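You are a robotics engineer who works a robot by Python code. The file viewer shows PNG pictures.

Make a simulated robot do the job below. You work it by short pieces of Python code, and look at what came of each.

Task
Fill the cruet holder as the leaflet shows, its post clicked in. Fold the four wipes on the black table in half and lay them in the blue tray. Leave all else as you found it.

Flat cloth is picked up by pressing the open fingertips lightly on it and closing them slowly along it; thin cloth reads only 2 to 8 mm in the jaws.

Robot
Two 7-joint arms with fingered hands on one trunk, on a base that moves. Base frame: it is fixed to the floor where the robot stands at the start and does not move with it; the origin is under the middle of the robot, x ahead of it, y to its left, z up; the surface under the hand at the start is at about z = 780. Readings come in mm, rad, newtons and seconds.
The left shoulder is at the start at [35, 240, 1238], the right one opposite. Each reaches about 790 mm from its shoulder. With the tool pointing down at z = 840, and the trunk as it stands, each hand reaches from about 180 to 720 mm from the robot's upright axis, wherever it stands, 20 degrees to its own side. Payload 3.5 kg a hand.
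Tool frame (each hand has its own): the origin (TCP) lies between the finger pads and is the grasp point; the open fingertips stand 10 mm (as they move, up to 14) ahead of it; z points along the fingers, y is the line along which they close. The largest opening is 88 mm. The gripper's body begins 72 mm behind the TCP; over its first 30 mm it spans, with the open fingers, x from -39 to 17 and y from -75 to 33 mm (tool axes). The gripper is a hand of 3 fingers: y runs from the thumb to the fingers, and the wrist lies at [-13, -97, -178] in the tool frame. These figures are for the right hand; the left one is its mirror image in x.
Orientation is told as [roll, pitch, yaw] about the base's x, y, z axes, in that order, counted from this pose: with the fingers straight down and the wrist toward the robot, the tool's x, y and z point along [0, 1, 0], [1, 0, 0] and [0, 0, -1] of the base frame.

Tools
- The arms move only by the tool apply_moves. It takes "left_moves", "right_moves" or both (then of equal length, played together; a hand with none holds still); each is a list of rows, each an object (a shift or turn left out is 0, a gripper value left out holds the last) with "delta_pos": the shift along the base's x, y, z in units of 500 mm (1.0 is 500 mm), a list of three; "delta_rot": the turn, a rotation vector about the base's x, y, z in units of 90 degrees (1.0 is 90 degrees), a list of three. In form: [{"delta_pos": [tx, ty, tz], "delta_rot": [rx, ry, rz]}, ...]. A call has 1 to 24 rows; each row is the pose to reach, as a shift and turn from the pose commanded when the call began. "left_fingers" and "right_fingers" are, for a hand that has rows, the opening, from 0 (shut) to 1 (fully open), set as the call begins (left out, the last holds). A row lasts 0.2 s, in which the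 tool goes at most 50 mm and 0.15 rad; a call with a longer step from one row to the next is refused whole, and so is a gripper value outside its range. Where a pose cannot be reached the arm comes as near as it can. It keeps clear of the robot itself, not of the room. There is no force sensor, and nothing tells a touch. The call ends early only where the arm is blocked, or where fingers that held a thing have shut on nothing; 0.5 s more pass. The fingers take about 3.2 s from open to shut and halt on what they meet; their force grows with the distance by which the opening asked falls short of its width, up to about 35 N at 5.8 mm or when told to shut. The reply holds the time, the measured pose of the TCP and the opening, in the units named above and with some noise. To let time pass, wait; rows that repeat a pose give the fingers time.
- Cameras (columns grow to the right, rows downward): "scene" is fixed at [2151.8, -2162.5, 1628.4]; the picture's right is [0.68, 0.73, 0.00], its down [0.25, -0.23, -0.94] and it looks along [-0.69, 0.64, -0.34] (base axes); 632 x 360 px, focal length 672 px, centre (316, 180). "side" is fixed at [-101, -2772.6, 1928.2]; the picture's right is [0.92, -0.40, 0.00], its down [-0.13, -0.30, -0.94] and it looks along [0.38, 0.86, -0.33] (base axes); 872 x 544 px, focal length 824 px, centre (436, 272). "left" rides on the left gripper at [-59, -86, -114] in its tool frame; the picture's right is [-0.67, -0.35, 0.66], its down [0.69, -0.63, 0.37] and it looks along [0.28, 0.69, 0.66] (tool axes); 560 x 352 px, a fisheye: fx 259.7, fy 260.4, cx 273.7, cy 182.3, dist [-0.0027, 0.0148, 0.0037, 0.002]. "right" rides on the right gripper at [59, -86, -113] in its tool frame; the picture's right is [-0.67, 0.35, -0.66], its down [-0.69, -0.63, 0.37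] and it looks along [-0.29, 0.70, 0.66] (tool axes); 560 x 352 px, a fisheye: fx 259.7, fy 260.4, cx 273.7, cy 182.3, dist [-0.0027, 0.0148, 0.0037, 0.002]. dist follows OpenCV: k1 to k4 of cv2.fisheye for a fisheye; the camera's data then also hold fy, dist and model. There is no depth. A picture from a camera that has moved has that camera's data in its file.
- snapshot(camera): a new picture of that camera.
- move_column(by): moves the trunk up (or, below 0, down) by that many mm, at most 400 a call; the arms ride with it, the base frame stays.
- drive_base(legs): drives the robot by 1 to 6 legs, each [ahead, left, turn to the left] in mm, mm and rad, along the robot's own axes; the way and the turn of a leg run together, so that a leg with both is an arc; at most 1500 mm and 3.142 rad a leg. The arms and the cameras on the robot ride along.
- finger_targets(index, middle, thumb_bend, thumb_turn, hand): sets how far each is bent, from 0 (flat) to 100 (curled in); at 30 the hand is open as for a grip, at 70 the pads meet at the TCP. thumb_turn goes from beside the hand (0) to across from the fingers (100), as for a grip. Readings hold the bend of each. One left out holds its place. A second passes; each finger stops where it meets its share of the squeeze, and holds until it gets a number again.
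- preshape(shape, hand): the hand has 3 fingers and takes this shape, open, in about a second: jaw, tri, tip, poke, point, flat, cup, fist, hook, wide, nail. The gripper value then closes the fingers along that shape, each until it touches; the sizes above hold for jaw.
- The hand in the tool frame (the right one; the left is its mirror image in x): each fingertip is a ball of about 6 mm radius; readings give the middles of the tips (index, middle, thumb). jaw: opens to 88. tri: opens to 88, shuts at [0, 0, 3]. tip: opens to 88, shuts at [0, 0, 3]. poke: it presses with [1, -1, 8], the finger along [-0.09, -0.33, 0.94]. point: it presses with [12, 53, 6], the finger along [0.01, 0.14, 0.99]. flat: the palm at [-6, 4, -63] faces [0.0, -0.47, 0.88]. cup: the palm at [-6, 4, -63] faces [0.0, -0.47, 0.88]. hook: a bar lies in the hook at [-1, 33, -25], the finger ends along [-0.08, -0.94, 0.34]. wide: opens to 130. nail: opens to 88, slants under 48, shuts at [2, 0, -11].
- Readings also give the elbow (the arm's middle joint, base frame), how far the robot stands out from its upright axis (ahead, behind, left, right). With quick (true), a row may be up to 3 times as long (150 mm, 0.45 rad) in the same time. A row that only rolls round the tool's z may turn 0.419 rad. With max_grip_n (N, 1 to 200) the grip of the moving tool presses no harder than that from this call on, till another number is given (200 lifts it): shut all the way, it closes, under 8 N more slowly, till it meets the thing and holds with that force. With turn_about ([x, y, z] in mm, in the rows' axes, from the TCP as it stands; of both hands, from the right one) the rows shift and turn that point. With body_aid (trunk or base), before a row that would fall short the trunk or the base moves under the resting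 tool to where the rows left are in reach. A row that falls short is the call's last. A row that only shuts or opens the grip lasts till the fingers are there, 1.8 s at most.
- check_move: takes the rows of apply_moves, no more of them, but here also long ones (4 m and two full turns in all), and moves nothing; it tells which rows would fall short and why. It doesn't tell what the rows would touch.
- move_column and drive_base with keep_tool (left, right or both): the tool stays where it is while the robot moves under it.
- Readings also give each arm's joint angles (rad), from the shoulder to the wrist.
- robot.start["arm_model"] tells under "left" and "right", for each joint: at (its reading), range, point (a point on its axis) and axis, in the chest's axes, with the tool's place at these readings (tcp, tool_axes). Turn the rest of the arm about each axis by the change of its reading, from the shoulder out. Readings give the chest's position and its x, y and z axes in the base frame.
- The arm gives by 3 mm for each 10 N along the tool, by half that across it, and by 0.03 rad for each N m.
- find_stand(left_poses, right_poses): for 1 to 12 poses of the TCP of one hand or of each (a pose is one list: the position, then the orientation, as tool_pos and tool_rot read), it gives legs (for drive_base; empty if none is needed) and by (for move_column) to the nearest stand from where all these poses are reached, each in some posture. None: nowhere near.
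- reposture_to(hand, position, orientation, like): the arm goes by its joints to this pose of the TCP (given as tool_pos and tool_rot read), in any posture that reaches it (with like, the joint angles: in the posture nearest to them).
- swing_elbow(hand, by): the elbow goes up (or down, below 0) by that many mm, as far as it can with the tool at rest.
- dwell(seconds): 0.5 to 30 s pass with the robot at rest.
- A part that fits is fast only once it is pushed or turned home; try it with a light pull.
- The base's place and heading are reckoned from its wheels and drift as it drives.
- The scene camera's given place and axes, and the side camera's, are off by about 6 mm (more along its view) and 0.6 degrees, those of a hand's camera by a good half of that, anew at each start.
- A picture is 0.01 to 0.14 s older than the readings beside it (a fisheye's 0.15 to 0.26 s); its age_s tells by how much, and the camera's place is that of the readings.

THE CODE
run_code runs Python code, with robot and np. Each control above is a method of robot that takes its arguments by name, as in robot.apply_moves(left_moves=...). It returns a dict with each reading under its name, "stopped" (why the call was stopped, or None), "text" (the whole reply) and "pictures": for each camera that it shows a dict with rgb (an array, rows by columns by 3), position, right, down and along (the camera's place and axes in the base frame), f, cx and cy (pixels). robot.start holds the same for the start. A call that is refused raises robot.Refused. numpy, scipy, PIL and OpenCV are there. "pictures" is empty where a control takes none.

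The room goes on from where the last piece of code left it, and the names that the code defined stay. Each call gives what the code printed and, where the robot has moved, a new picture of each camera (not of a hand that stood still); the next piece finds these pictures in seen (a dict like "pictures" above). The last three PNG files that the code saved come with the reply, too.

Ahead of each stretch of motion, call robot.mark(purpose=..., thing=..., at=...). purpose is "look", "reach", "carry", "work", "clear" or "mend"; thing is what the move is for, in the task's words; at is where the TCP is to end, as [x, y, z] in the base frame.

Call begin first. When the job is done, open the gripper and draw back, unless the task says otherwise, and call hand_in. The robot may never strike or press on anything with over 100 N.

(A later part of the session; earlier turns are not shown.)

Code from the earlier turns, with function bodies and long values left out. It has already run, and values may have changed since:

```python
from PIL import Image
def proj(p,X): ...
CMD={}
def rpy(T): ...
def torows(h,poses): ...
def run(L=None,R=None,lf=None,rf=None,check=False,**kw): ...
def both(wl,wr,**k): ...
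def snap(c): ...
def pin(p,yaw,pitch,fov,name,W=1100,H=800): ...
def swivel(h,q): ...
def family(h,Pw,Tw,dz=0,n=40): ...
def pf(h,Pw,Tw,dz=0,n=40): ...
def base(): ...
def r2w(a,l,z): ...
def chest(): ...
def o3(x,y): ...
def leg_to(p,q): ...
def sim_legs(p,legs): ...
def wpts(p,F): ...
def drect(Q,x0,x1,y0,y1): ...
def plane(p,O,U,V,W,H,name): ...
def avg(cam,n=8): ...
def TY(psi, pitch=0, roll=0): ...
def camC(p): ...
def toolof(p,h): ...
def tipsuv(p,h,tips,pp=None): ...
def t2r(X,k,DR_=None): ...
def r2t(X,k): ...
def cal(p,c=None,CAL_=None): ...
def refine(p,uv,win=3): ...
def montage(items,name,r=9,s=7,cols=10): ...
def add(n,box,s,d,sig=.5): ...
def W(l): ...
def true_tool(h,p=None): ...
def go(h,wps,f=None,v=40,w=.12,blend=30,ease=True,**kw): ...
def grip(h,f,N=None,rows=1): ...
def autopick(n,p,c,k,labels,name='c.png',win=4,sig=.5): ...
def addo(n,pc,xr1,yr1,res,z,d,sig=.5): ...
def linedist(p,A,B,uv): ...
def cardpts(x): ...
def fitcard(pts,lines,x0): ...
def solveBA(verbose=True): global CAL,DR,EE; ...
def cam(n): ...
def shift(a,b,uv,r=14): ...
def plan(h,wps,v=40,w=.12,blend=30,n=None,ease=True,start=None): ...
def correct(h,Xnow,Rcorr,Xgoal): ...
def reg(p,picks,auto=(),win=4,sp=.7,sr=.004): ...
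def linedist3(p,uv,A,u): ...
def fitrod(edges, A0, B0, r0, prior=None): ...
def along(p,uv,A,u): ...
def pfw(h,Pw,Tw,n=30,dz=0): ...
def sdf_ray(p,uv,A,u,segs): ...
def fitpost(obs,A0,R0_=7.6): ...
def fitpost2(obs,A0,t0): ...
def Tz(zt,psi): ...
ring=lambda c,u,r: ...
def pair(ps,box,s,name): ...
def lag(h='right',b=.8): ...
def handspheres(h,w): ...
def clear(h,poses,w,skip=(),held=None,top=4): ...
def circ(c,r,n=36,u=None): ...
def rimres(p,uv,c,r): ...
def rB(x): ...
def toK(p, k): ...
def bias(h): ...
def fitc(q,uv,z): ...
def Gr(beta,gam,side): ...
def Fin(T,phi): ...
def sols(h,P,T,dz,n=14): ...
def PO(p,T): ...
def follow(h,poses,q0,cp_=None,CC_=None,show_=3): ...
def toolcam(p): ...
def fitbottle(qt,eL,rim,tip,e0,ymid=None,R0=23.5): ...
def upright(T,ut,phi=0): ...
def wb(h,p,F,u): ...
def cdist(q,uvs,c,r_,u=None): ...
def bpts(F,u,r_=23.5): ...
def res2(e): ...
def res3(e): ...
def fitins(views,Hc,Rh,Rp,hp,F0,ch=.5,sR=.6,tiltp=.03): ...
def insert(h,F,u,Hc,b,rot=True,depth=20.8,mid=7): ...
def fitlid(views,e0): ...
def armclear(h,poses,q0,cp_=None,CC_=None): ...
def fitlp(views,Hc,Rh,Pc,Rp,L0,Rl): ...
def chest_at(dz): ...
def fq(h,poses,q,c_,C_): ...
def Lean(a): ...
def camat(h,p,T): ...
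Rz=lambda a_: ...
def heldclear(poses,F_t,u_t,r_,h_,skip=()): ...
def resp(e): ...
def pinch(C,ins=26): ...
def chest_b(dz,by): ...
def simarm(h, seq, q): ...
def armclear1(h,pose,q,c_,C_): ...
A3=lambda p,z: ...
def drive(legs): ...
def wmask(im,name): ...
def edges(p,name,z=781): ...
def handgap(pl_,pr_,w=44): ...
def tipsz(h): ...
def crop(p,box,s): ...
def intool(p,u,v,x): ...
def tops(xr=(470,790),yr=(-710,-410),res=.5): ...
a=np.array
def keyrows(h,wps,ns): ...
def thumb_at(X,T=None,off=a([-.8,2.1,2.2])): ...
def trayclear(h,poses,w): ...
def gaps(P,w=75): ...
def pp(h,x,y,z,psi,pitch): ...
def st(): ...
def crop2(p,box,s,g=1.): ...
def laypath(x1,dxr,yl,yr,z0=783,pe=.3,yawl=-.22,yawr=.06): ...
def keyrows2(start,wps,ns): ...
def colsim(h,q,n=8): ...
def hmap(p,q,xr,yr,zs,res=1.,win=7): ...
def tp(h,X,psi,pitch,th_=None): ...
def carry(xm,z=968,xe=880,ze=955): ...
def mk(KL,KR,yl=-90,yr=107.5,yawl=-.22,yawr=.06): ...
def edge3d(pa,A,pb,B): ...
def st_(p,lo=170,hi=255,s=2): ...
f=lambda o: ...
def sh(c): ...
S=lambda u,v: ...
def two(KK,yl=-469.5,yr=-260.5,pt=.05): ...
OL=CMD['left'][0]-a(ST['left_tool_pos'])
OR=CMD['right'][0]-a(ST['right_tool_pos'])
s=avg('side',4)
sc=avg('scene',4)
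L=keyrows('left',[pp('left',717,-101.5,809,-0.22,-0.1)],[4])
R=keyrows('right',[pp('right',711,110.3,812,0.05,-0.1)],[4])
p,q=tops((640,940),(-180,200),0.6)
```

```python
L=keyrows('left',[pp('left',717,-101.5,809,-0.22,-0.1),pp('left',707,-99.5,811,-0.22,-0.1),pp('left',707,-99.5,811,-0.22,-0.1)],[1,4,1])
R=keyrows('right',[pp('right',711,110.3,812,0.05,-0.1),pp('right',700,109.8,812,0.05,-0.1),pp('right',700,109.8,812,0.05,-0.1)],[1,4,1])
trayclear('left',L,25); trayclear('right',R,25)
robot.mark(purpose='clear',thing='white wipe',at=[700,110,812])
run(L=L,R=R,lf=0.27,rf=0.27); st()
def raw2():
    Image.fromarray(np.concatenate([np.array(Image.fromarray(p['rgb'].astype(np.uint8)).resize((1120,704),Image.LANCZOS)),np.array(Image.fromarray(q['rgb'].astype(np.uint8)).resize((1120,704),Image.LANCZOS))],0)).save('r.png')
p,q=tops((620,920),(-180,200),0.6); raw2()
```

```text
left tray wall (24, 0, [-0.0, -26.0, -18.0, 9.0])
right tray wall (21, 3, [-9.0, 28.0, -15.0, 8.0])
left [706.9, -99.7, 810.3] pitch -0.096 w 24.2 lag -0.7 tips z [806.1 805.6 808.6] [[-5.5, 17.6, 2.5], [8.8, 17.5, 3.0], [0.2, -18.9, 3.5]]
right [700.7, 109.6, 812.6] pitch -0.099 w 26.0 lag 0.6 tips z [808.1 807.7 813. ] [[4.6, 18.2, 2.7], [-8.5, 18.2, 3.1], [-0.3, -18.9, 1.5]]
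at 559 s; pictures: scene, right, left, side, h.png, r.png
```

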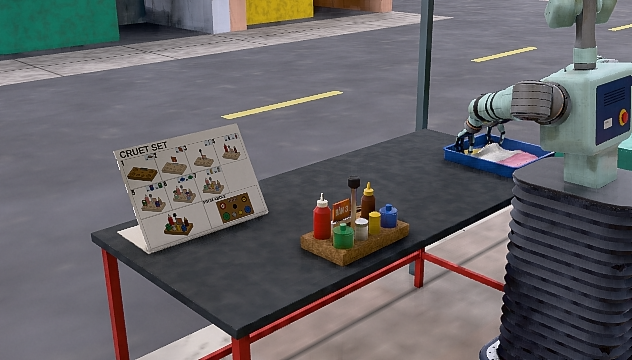

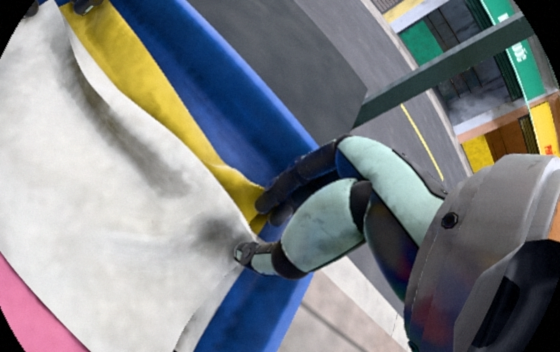

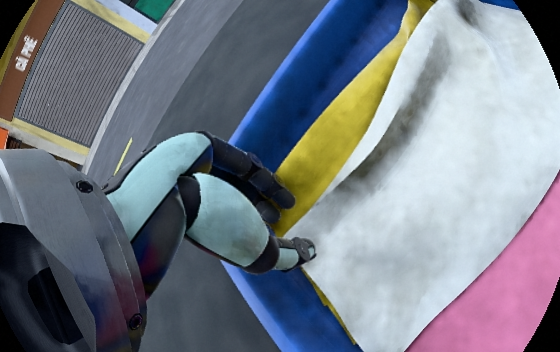

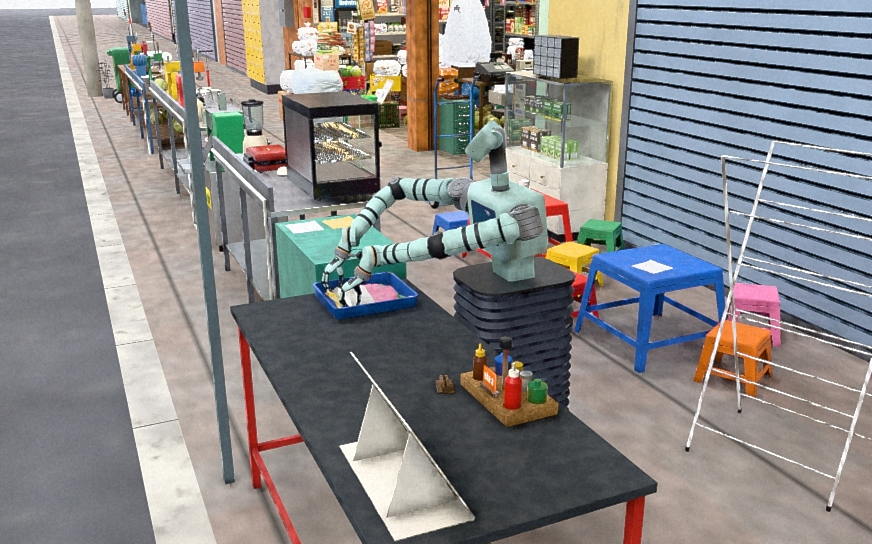

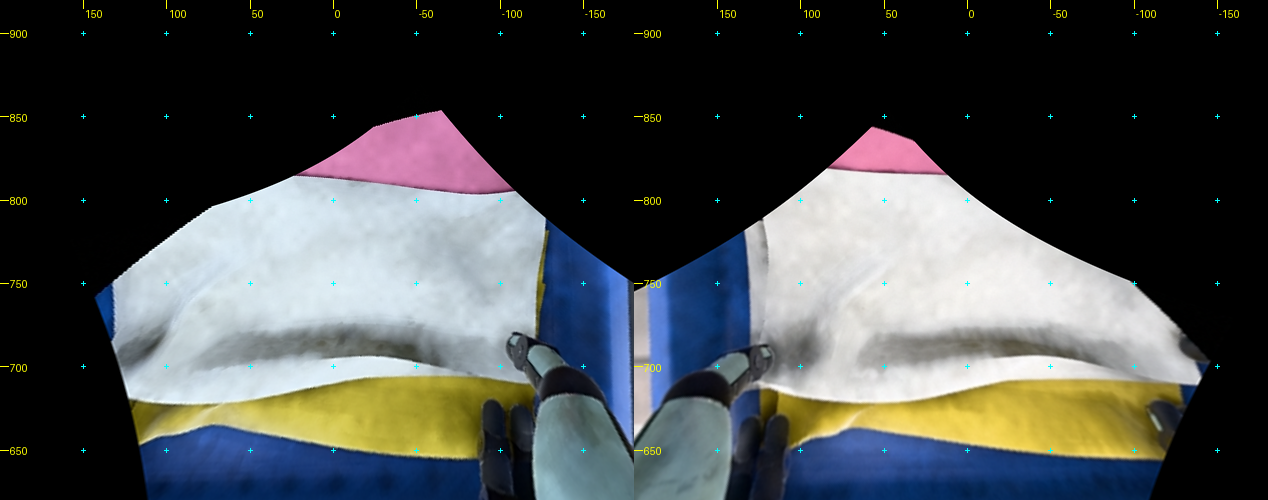

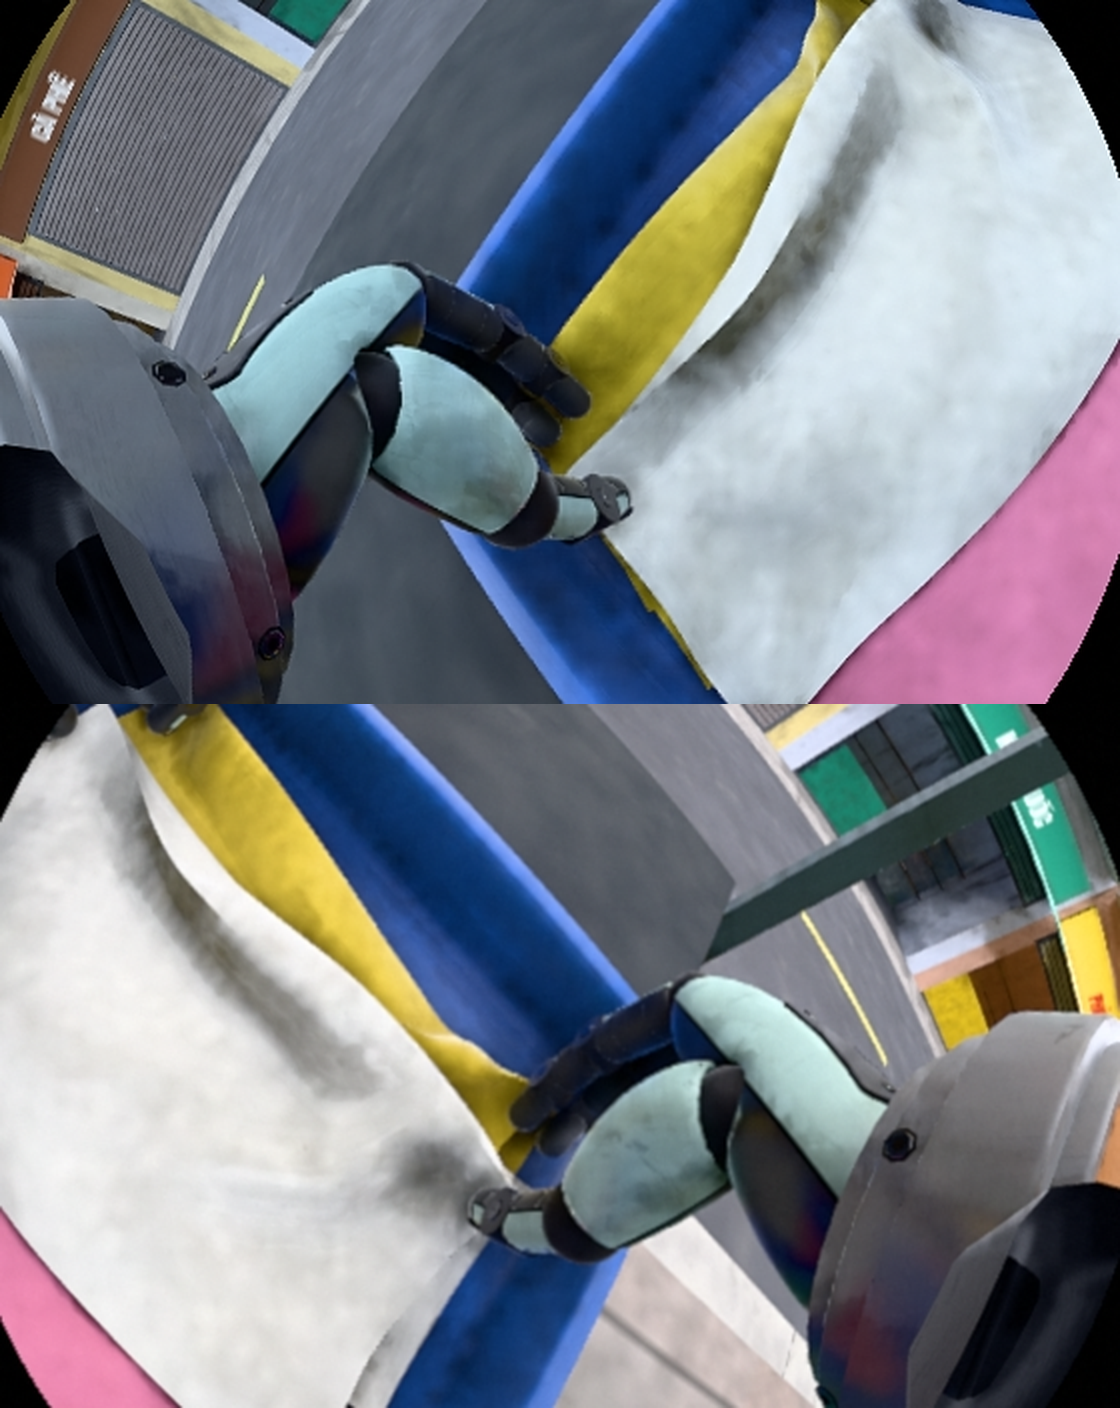

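```python
L=plan('left',[pp('left',703,-99,850,-0.22,-0.1),pp('left',760,-110,915,-0.15,-0.1)])
trayclear('left',L,45)
print(len(L), gaps(dict(L=L,R=[CMD['right']]*len(L)),45))
run(L=L,check=True)
robot.mark(purpose='clear',thing='white wipe',at=[760,-110,915])
run(L=L,lf=0.5); st()
p,q=tops((620,960),(-180,200),0.6); raw2()
```

```text
left tray wall (29, 0, [-0.0, -28.0, 2.0, 7.0])
5 [56, 70, 93, 107, 109]
every row is in reach
left fingertips at the last pose, as now bent (base frame): [[743.0, -103.0, 910.0], [742.0, -117.0, 910.0], [779.0, -112.0, 914.0]]
left [760.6, -110.3, 914.7] pitch -0.099 w 42.8 lag -0.3 tips z [908.7 908.8 914.5] [[-5.1, 28.6, 3.2], [10.6, 28.0, 3.1], [0.1, -28.3, 3.0]]
right [700.8, 109.6, 812.5] pitch -0.099 w 26.0 lag 0.5 tips z [808.  807.6 812.9] [[4.6, 18.2, 2.7], [-8.5, 18.2, 3.1], [-0.3, -18.9, 1.5]]
at 561 s; pictures: scene, left, side, h.png, r.png
```

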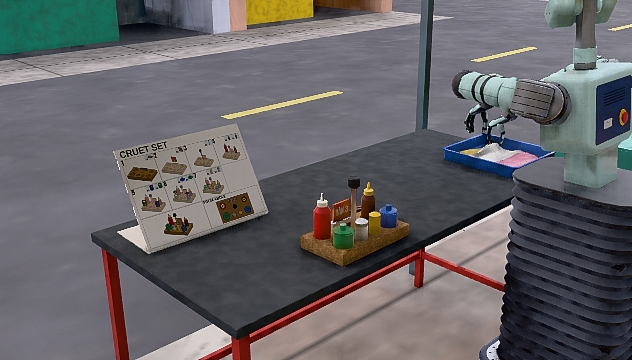

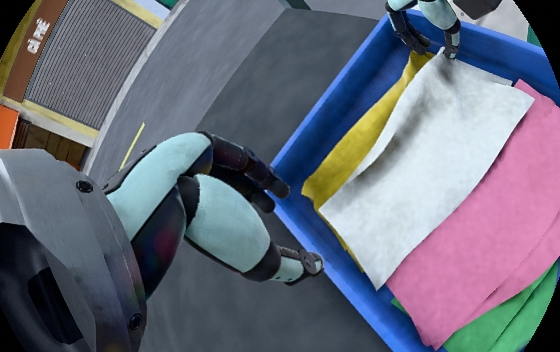

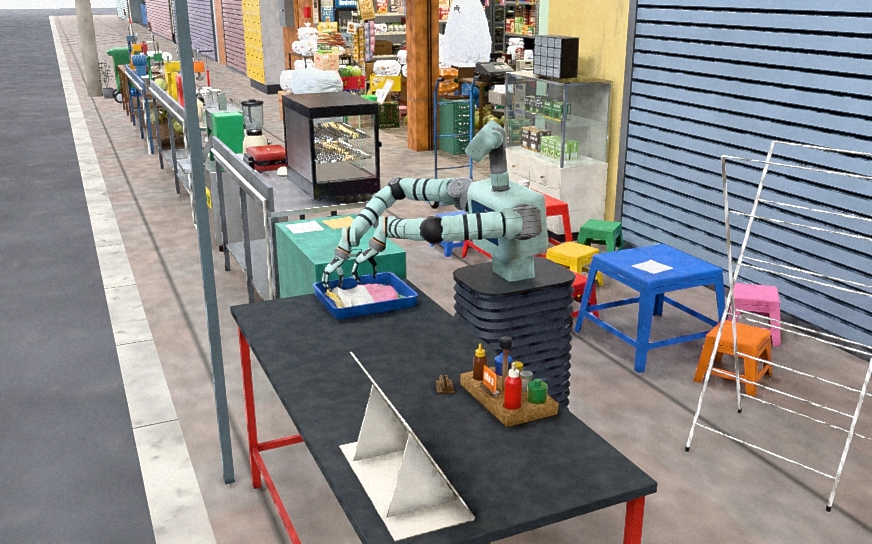

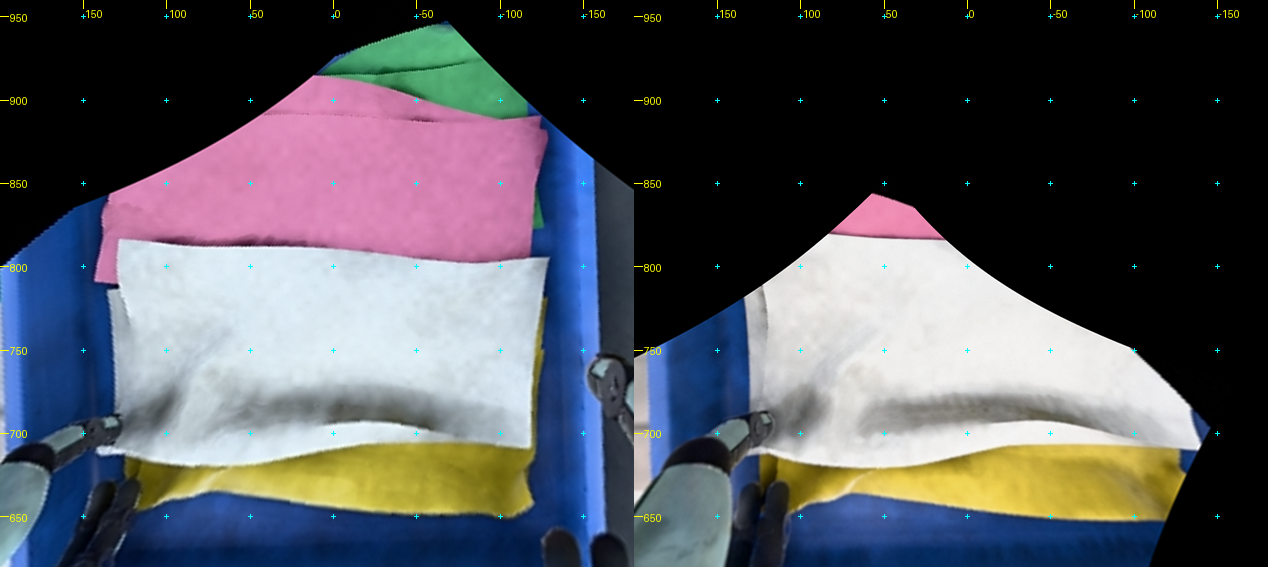

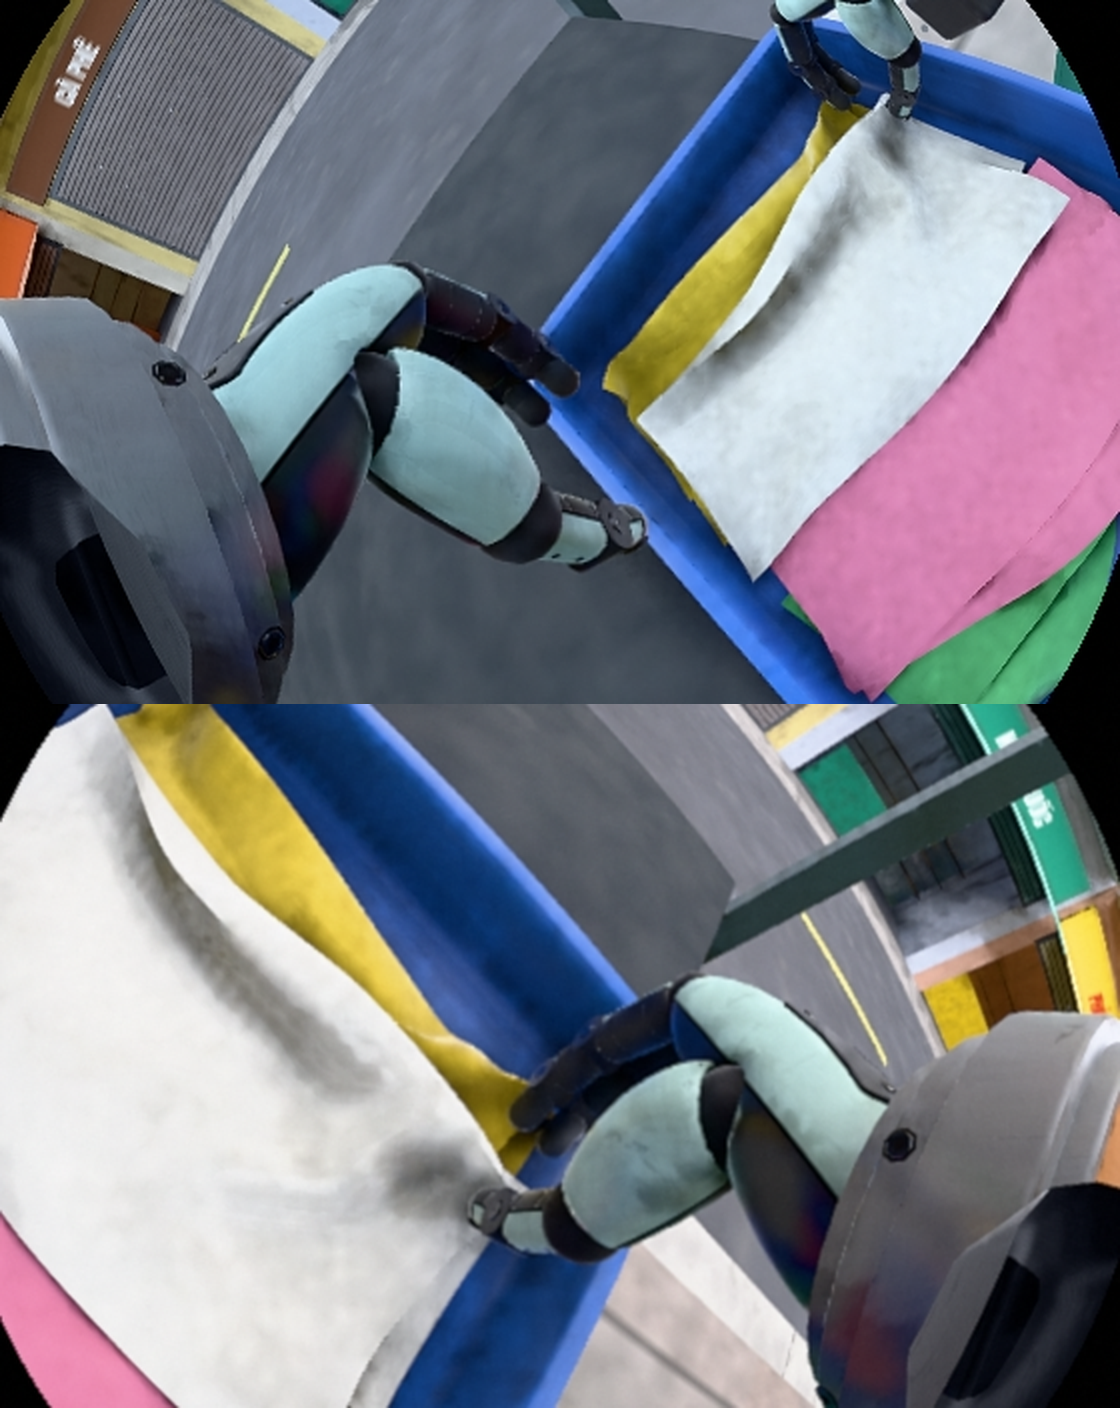

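```python
wl=[pp('left',800,-160,950,-0.1,-0.1)]
wr=[pp('right',698,109,855,0.05,-0.1),pp('right',800,150,950,0.05,-0.1)]
P=both(wl,wr)
print(len(P['L']),gaps(P,88)); trayclear('right',P['R'][:2],40); trayclear('right',P['R'][2:],88)
print([x[0].round().tolist() for x in P['R']])
r=run(**P,check=True)
```

```text
7 [105, 103, 108, 119, 134, 143, 145]
right tray wall (23, 0, [-9.0, 26.0, 3.0, 6.0])
right tray wall (56, 0, [-9.0, 50.0, 3.0, 6.0])
[[699.0, 110.0, 835.0], [710.0, 114.0, 867.0], [736.0, 124.0, 891.0], [761.0, 135.0, 915.0], [786.0, 145.0, 938.0], [798.0, 150.0, 950.0], [800.0, 150.0, 952.0]]
every row is in reach
left fingertips at the last pose, as now bent (base frame): [[773.0, -153.0, 944.0], [772.0, -168.0, 944.0], [829.0, -162.0, 950.0]]
right fingertips at the last pose, as now bent (base frame): [[784.0, 143.0, 946.0], [783.0, 157.0, 946.0], [819.0, 151.0, 951.0]]
at 561 s; pictures: scene, side
```

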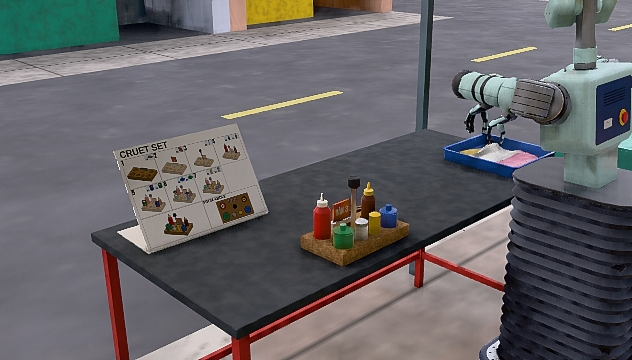

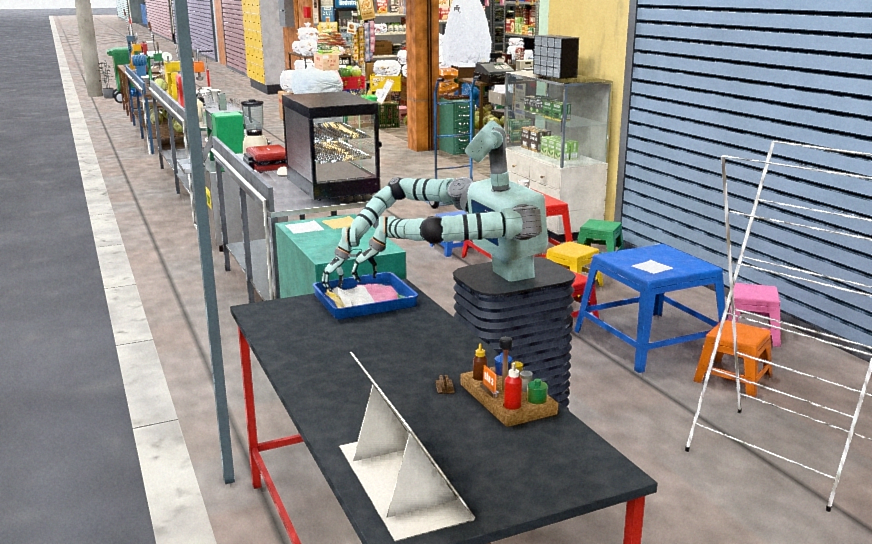

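```python
robot.mark(purpose='clear',thing='white wipe',at=[800,150,950])
run(**P,lf=1.0,rf=1.0); st()
p,q=tops((600,980),(-180,200),0.6); raw2()
```

```text
left [799.4, -160.2, 949.5] pitch -0.096 w 81.9 lag -0.5 tips z [942.9 941.9 953.4] [[-4.8, 48.9, 1.9], [10.2, 50.2, 2.8], [0.4, -50.3, 0.9]]
right [800.2, 150.1, 950.5] pitch -0.099 w 82.3 lag 0.5 tips z [943.1 942.9 954.3] [[4.3, 47.7, 2.7], [-8.5, 49.7, 2.7], [-0.5, -50.5, 1.2]]
at 563 s; pictures: scene, right, left, side, h.png, r.png
```

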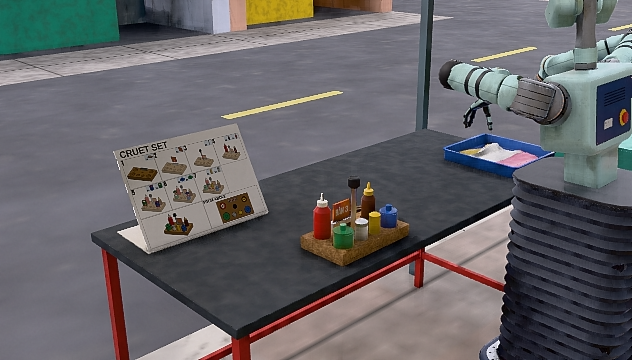

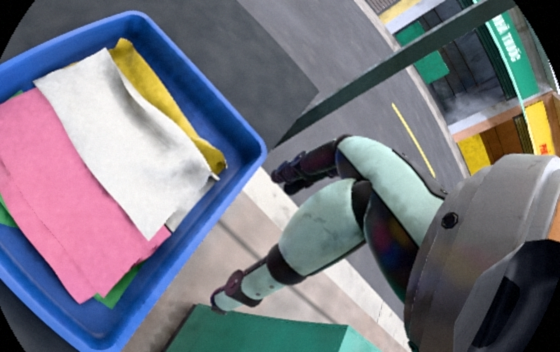

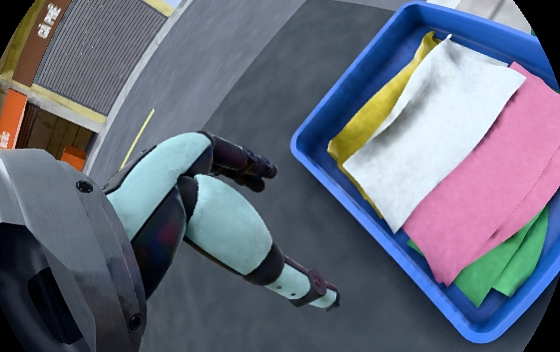

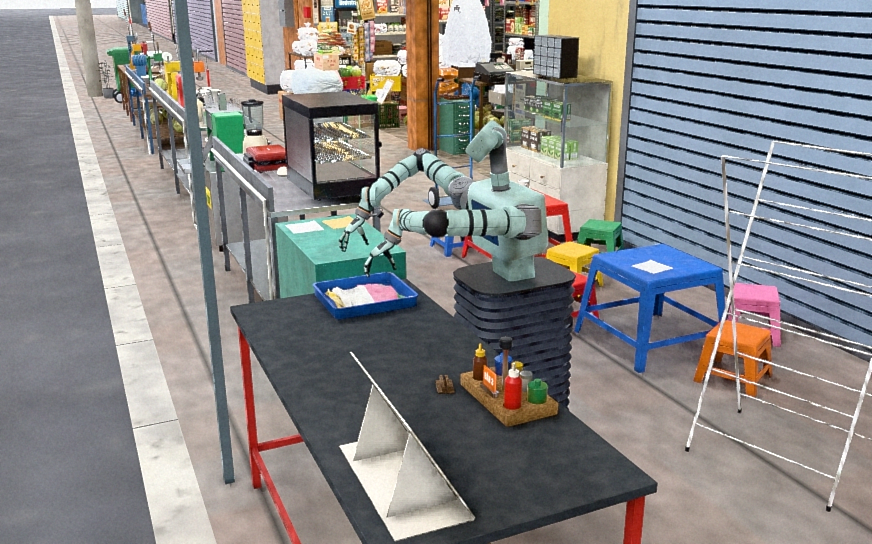

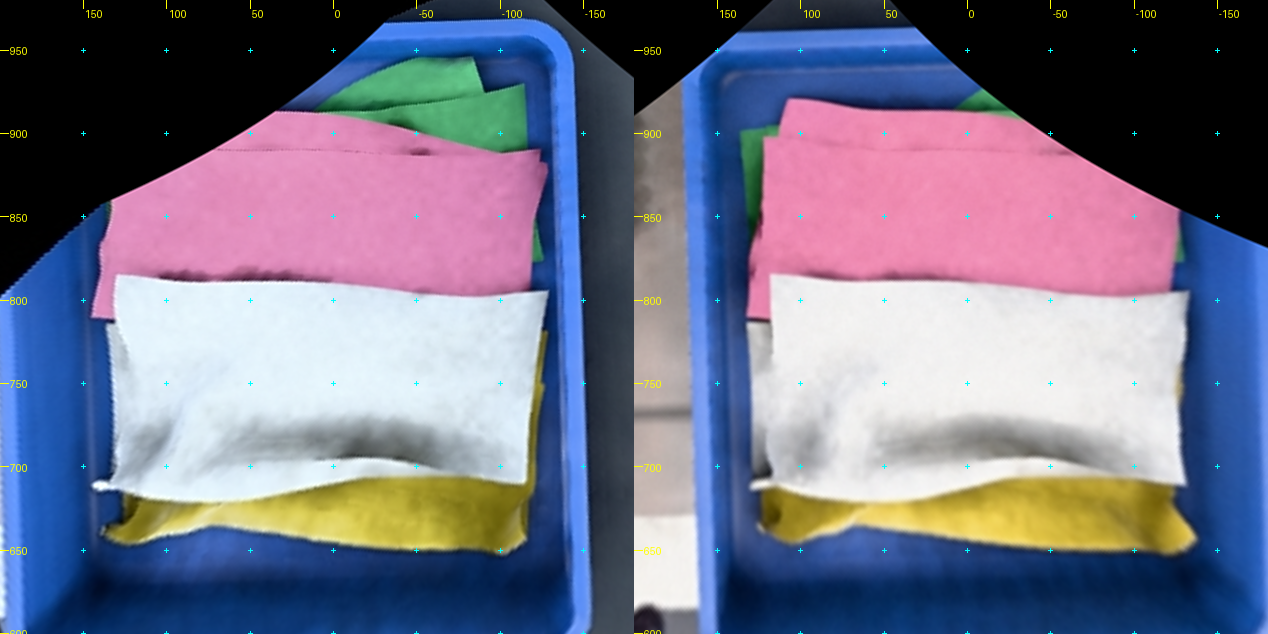

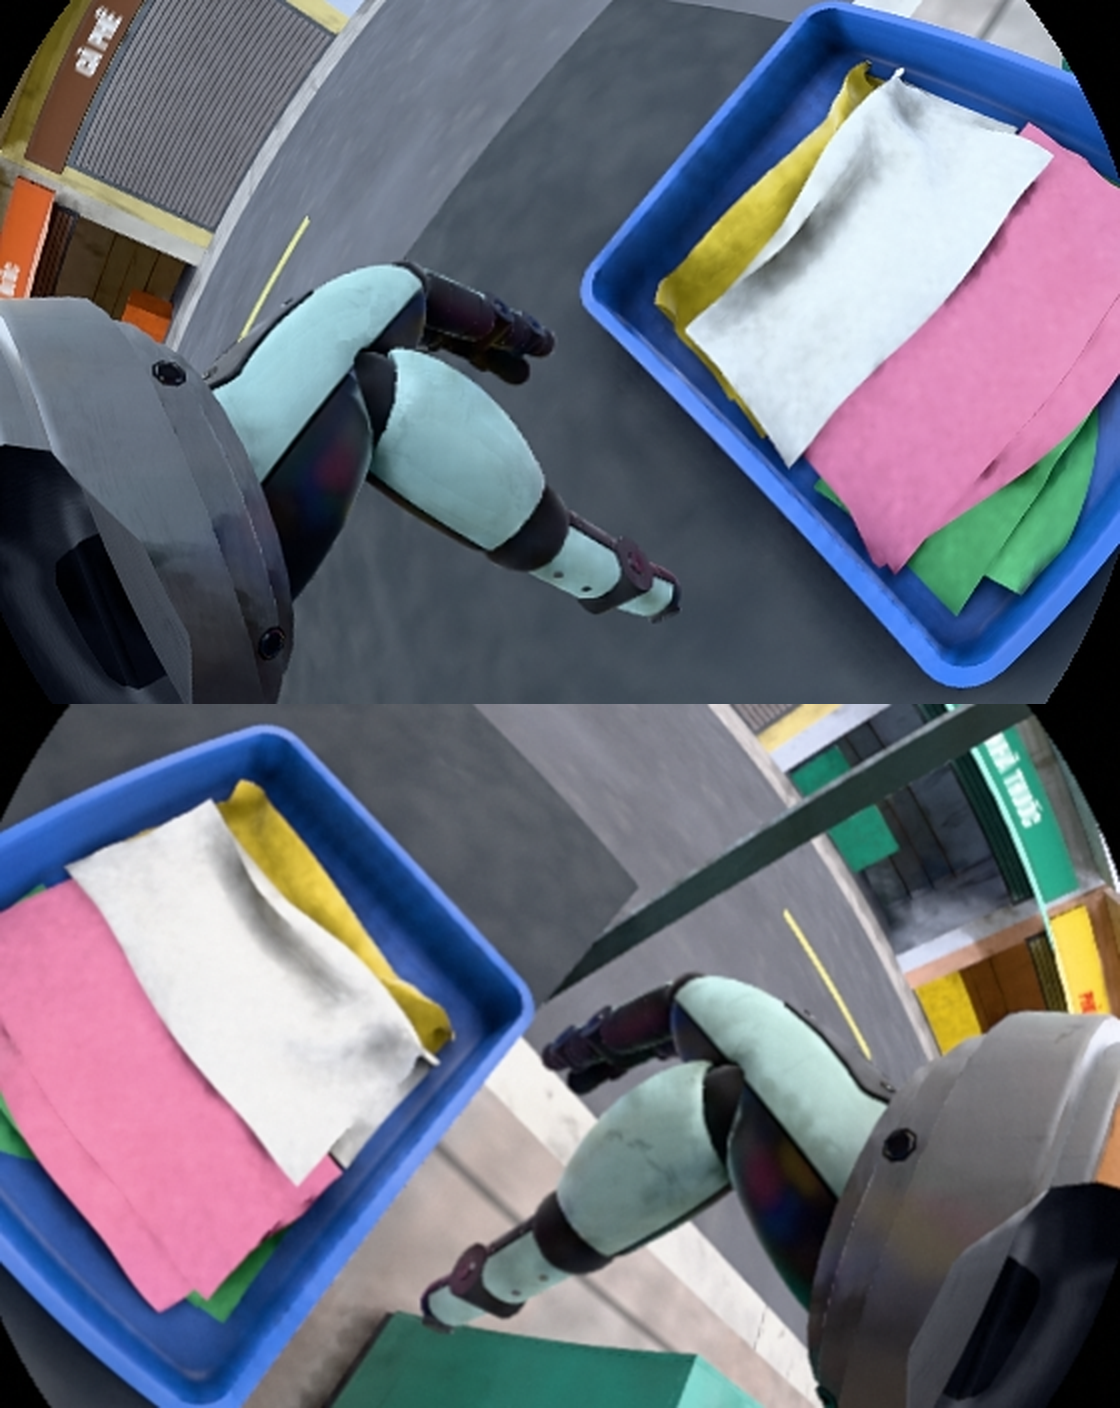

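```python
s=avg('side',5); sc=avg('scene',5)
s0=robot.start['pictures']['side']; sc0=robot.start['pictures']['scene']
A=np.concatenate([crop2(s0,(200,200,800,544),1),crop2(s,(200,200,800,544),1)],1)
Image.fromarray(A).resize((1800,516),Image.LANCZOS).save('c1.png')
B=np.concatenate([crop2(sc,(290,165,420,275),5,.8),crop2(s,(430,325,560,435),5,.8)],1)
Image.fromarray(B).save('c2.png')
Image.fromarray(crop2(sc,(105,120,275,260),6,.7)).save('c3.png')
```

```text
at 566 s; pictures: c1.png, c2.png, c3.png
```

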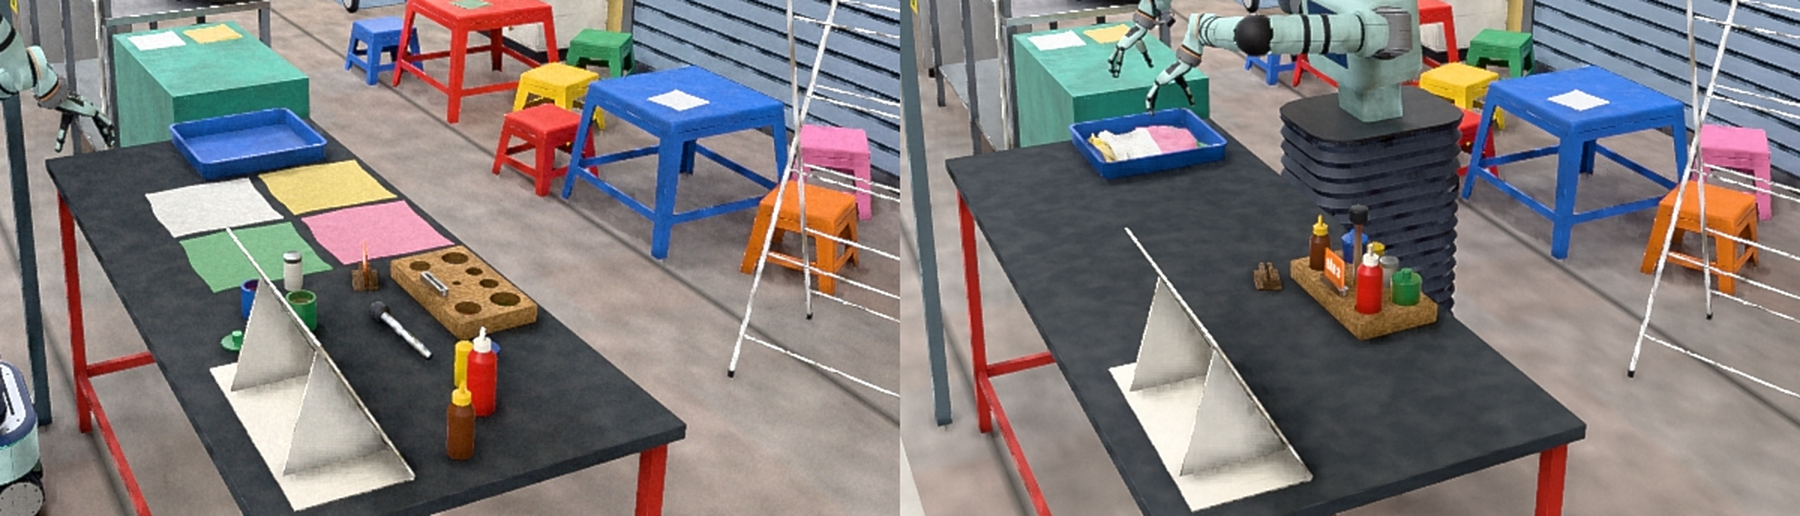

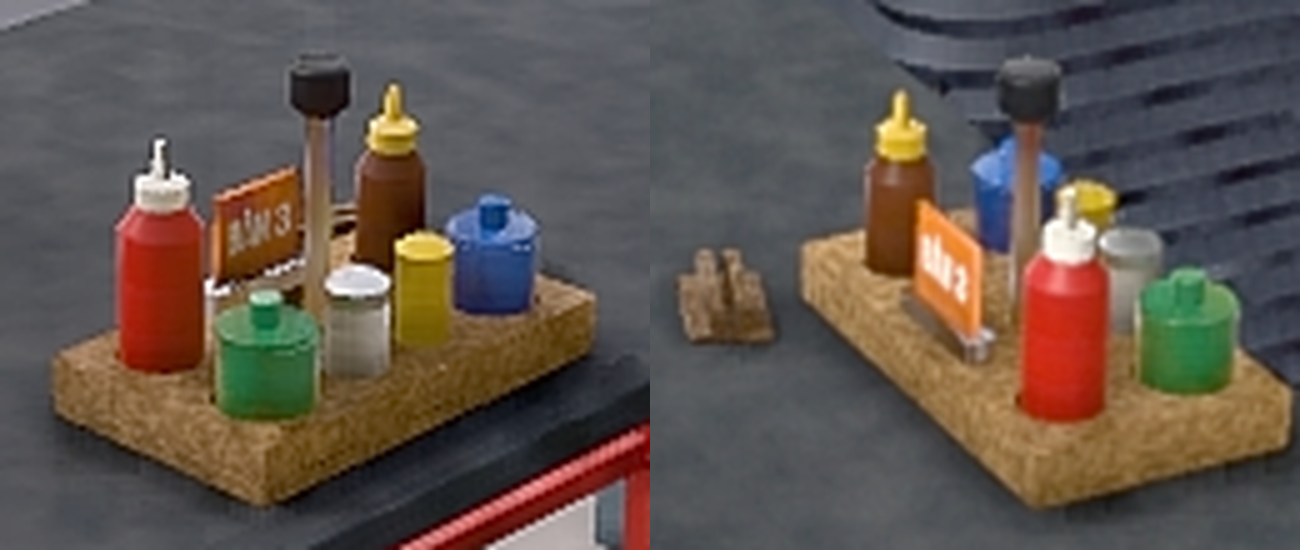

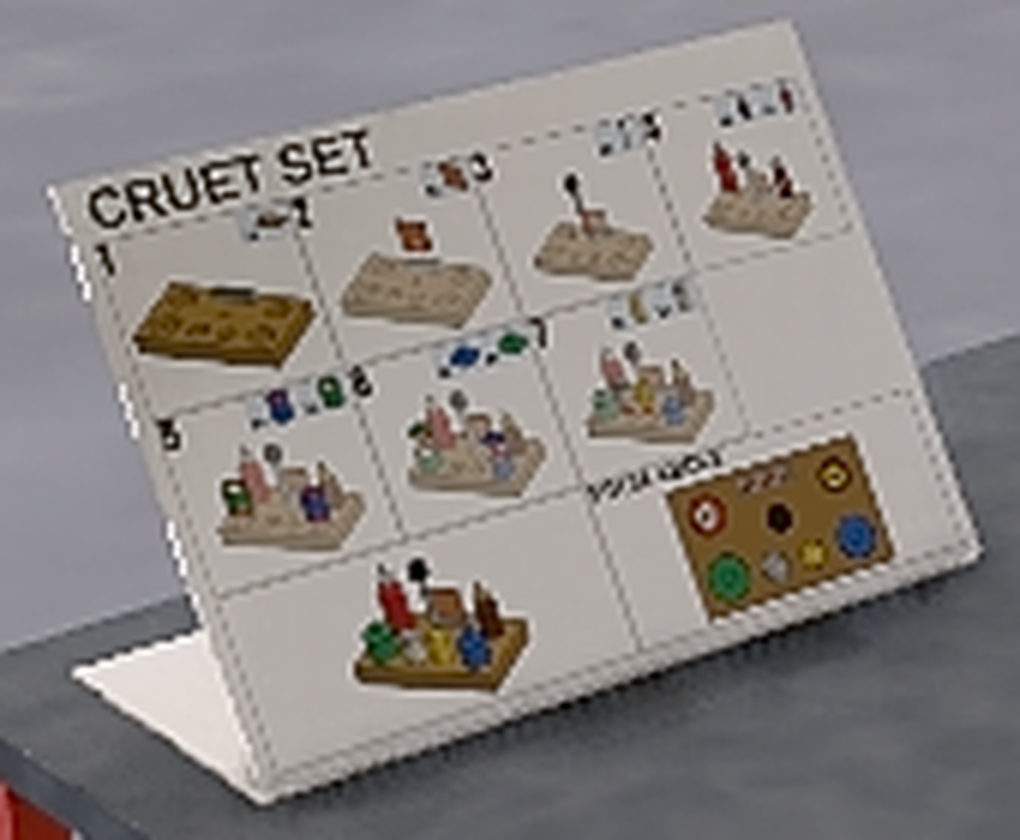

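Request:
hand_in()

```text
Handed in.
```

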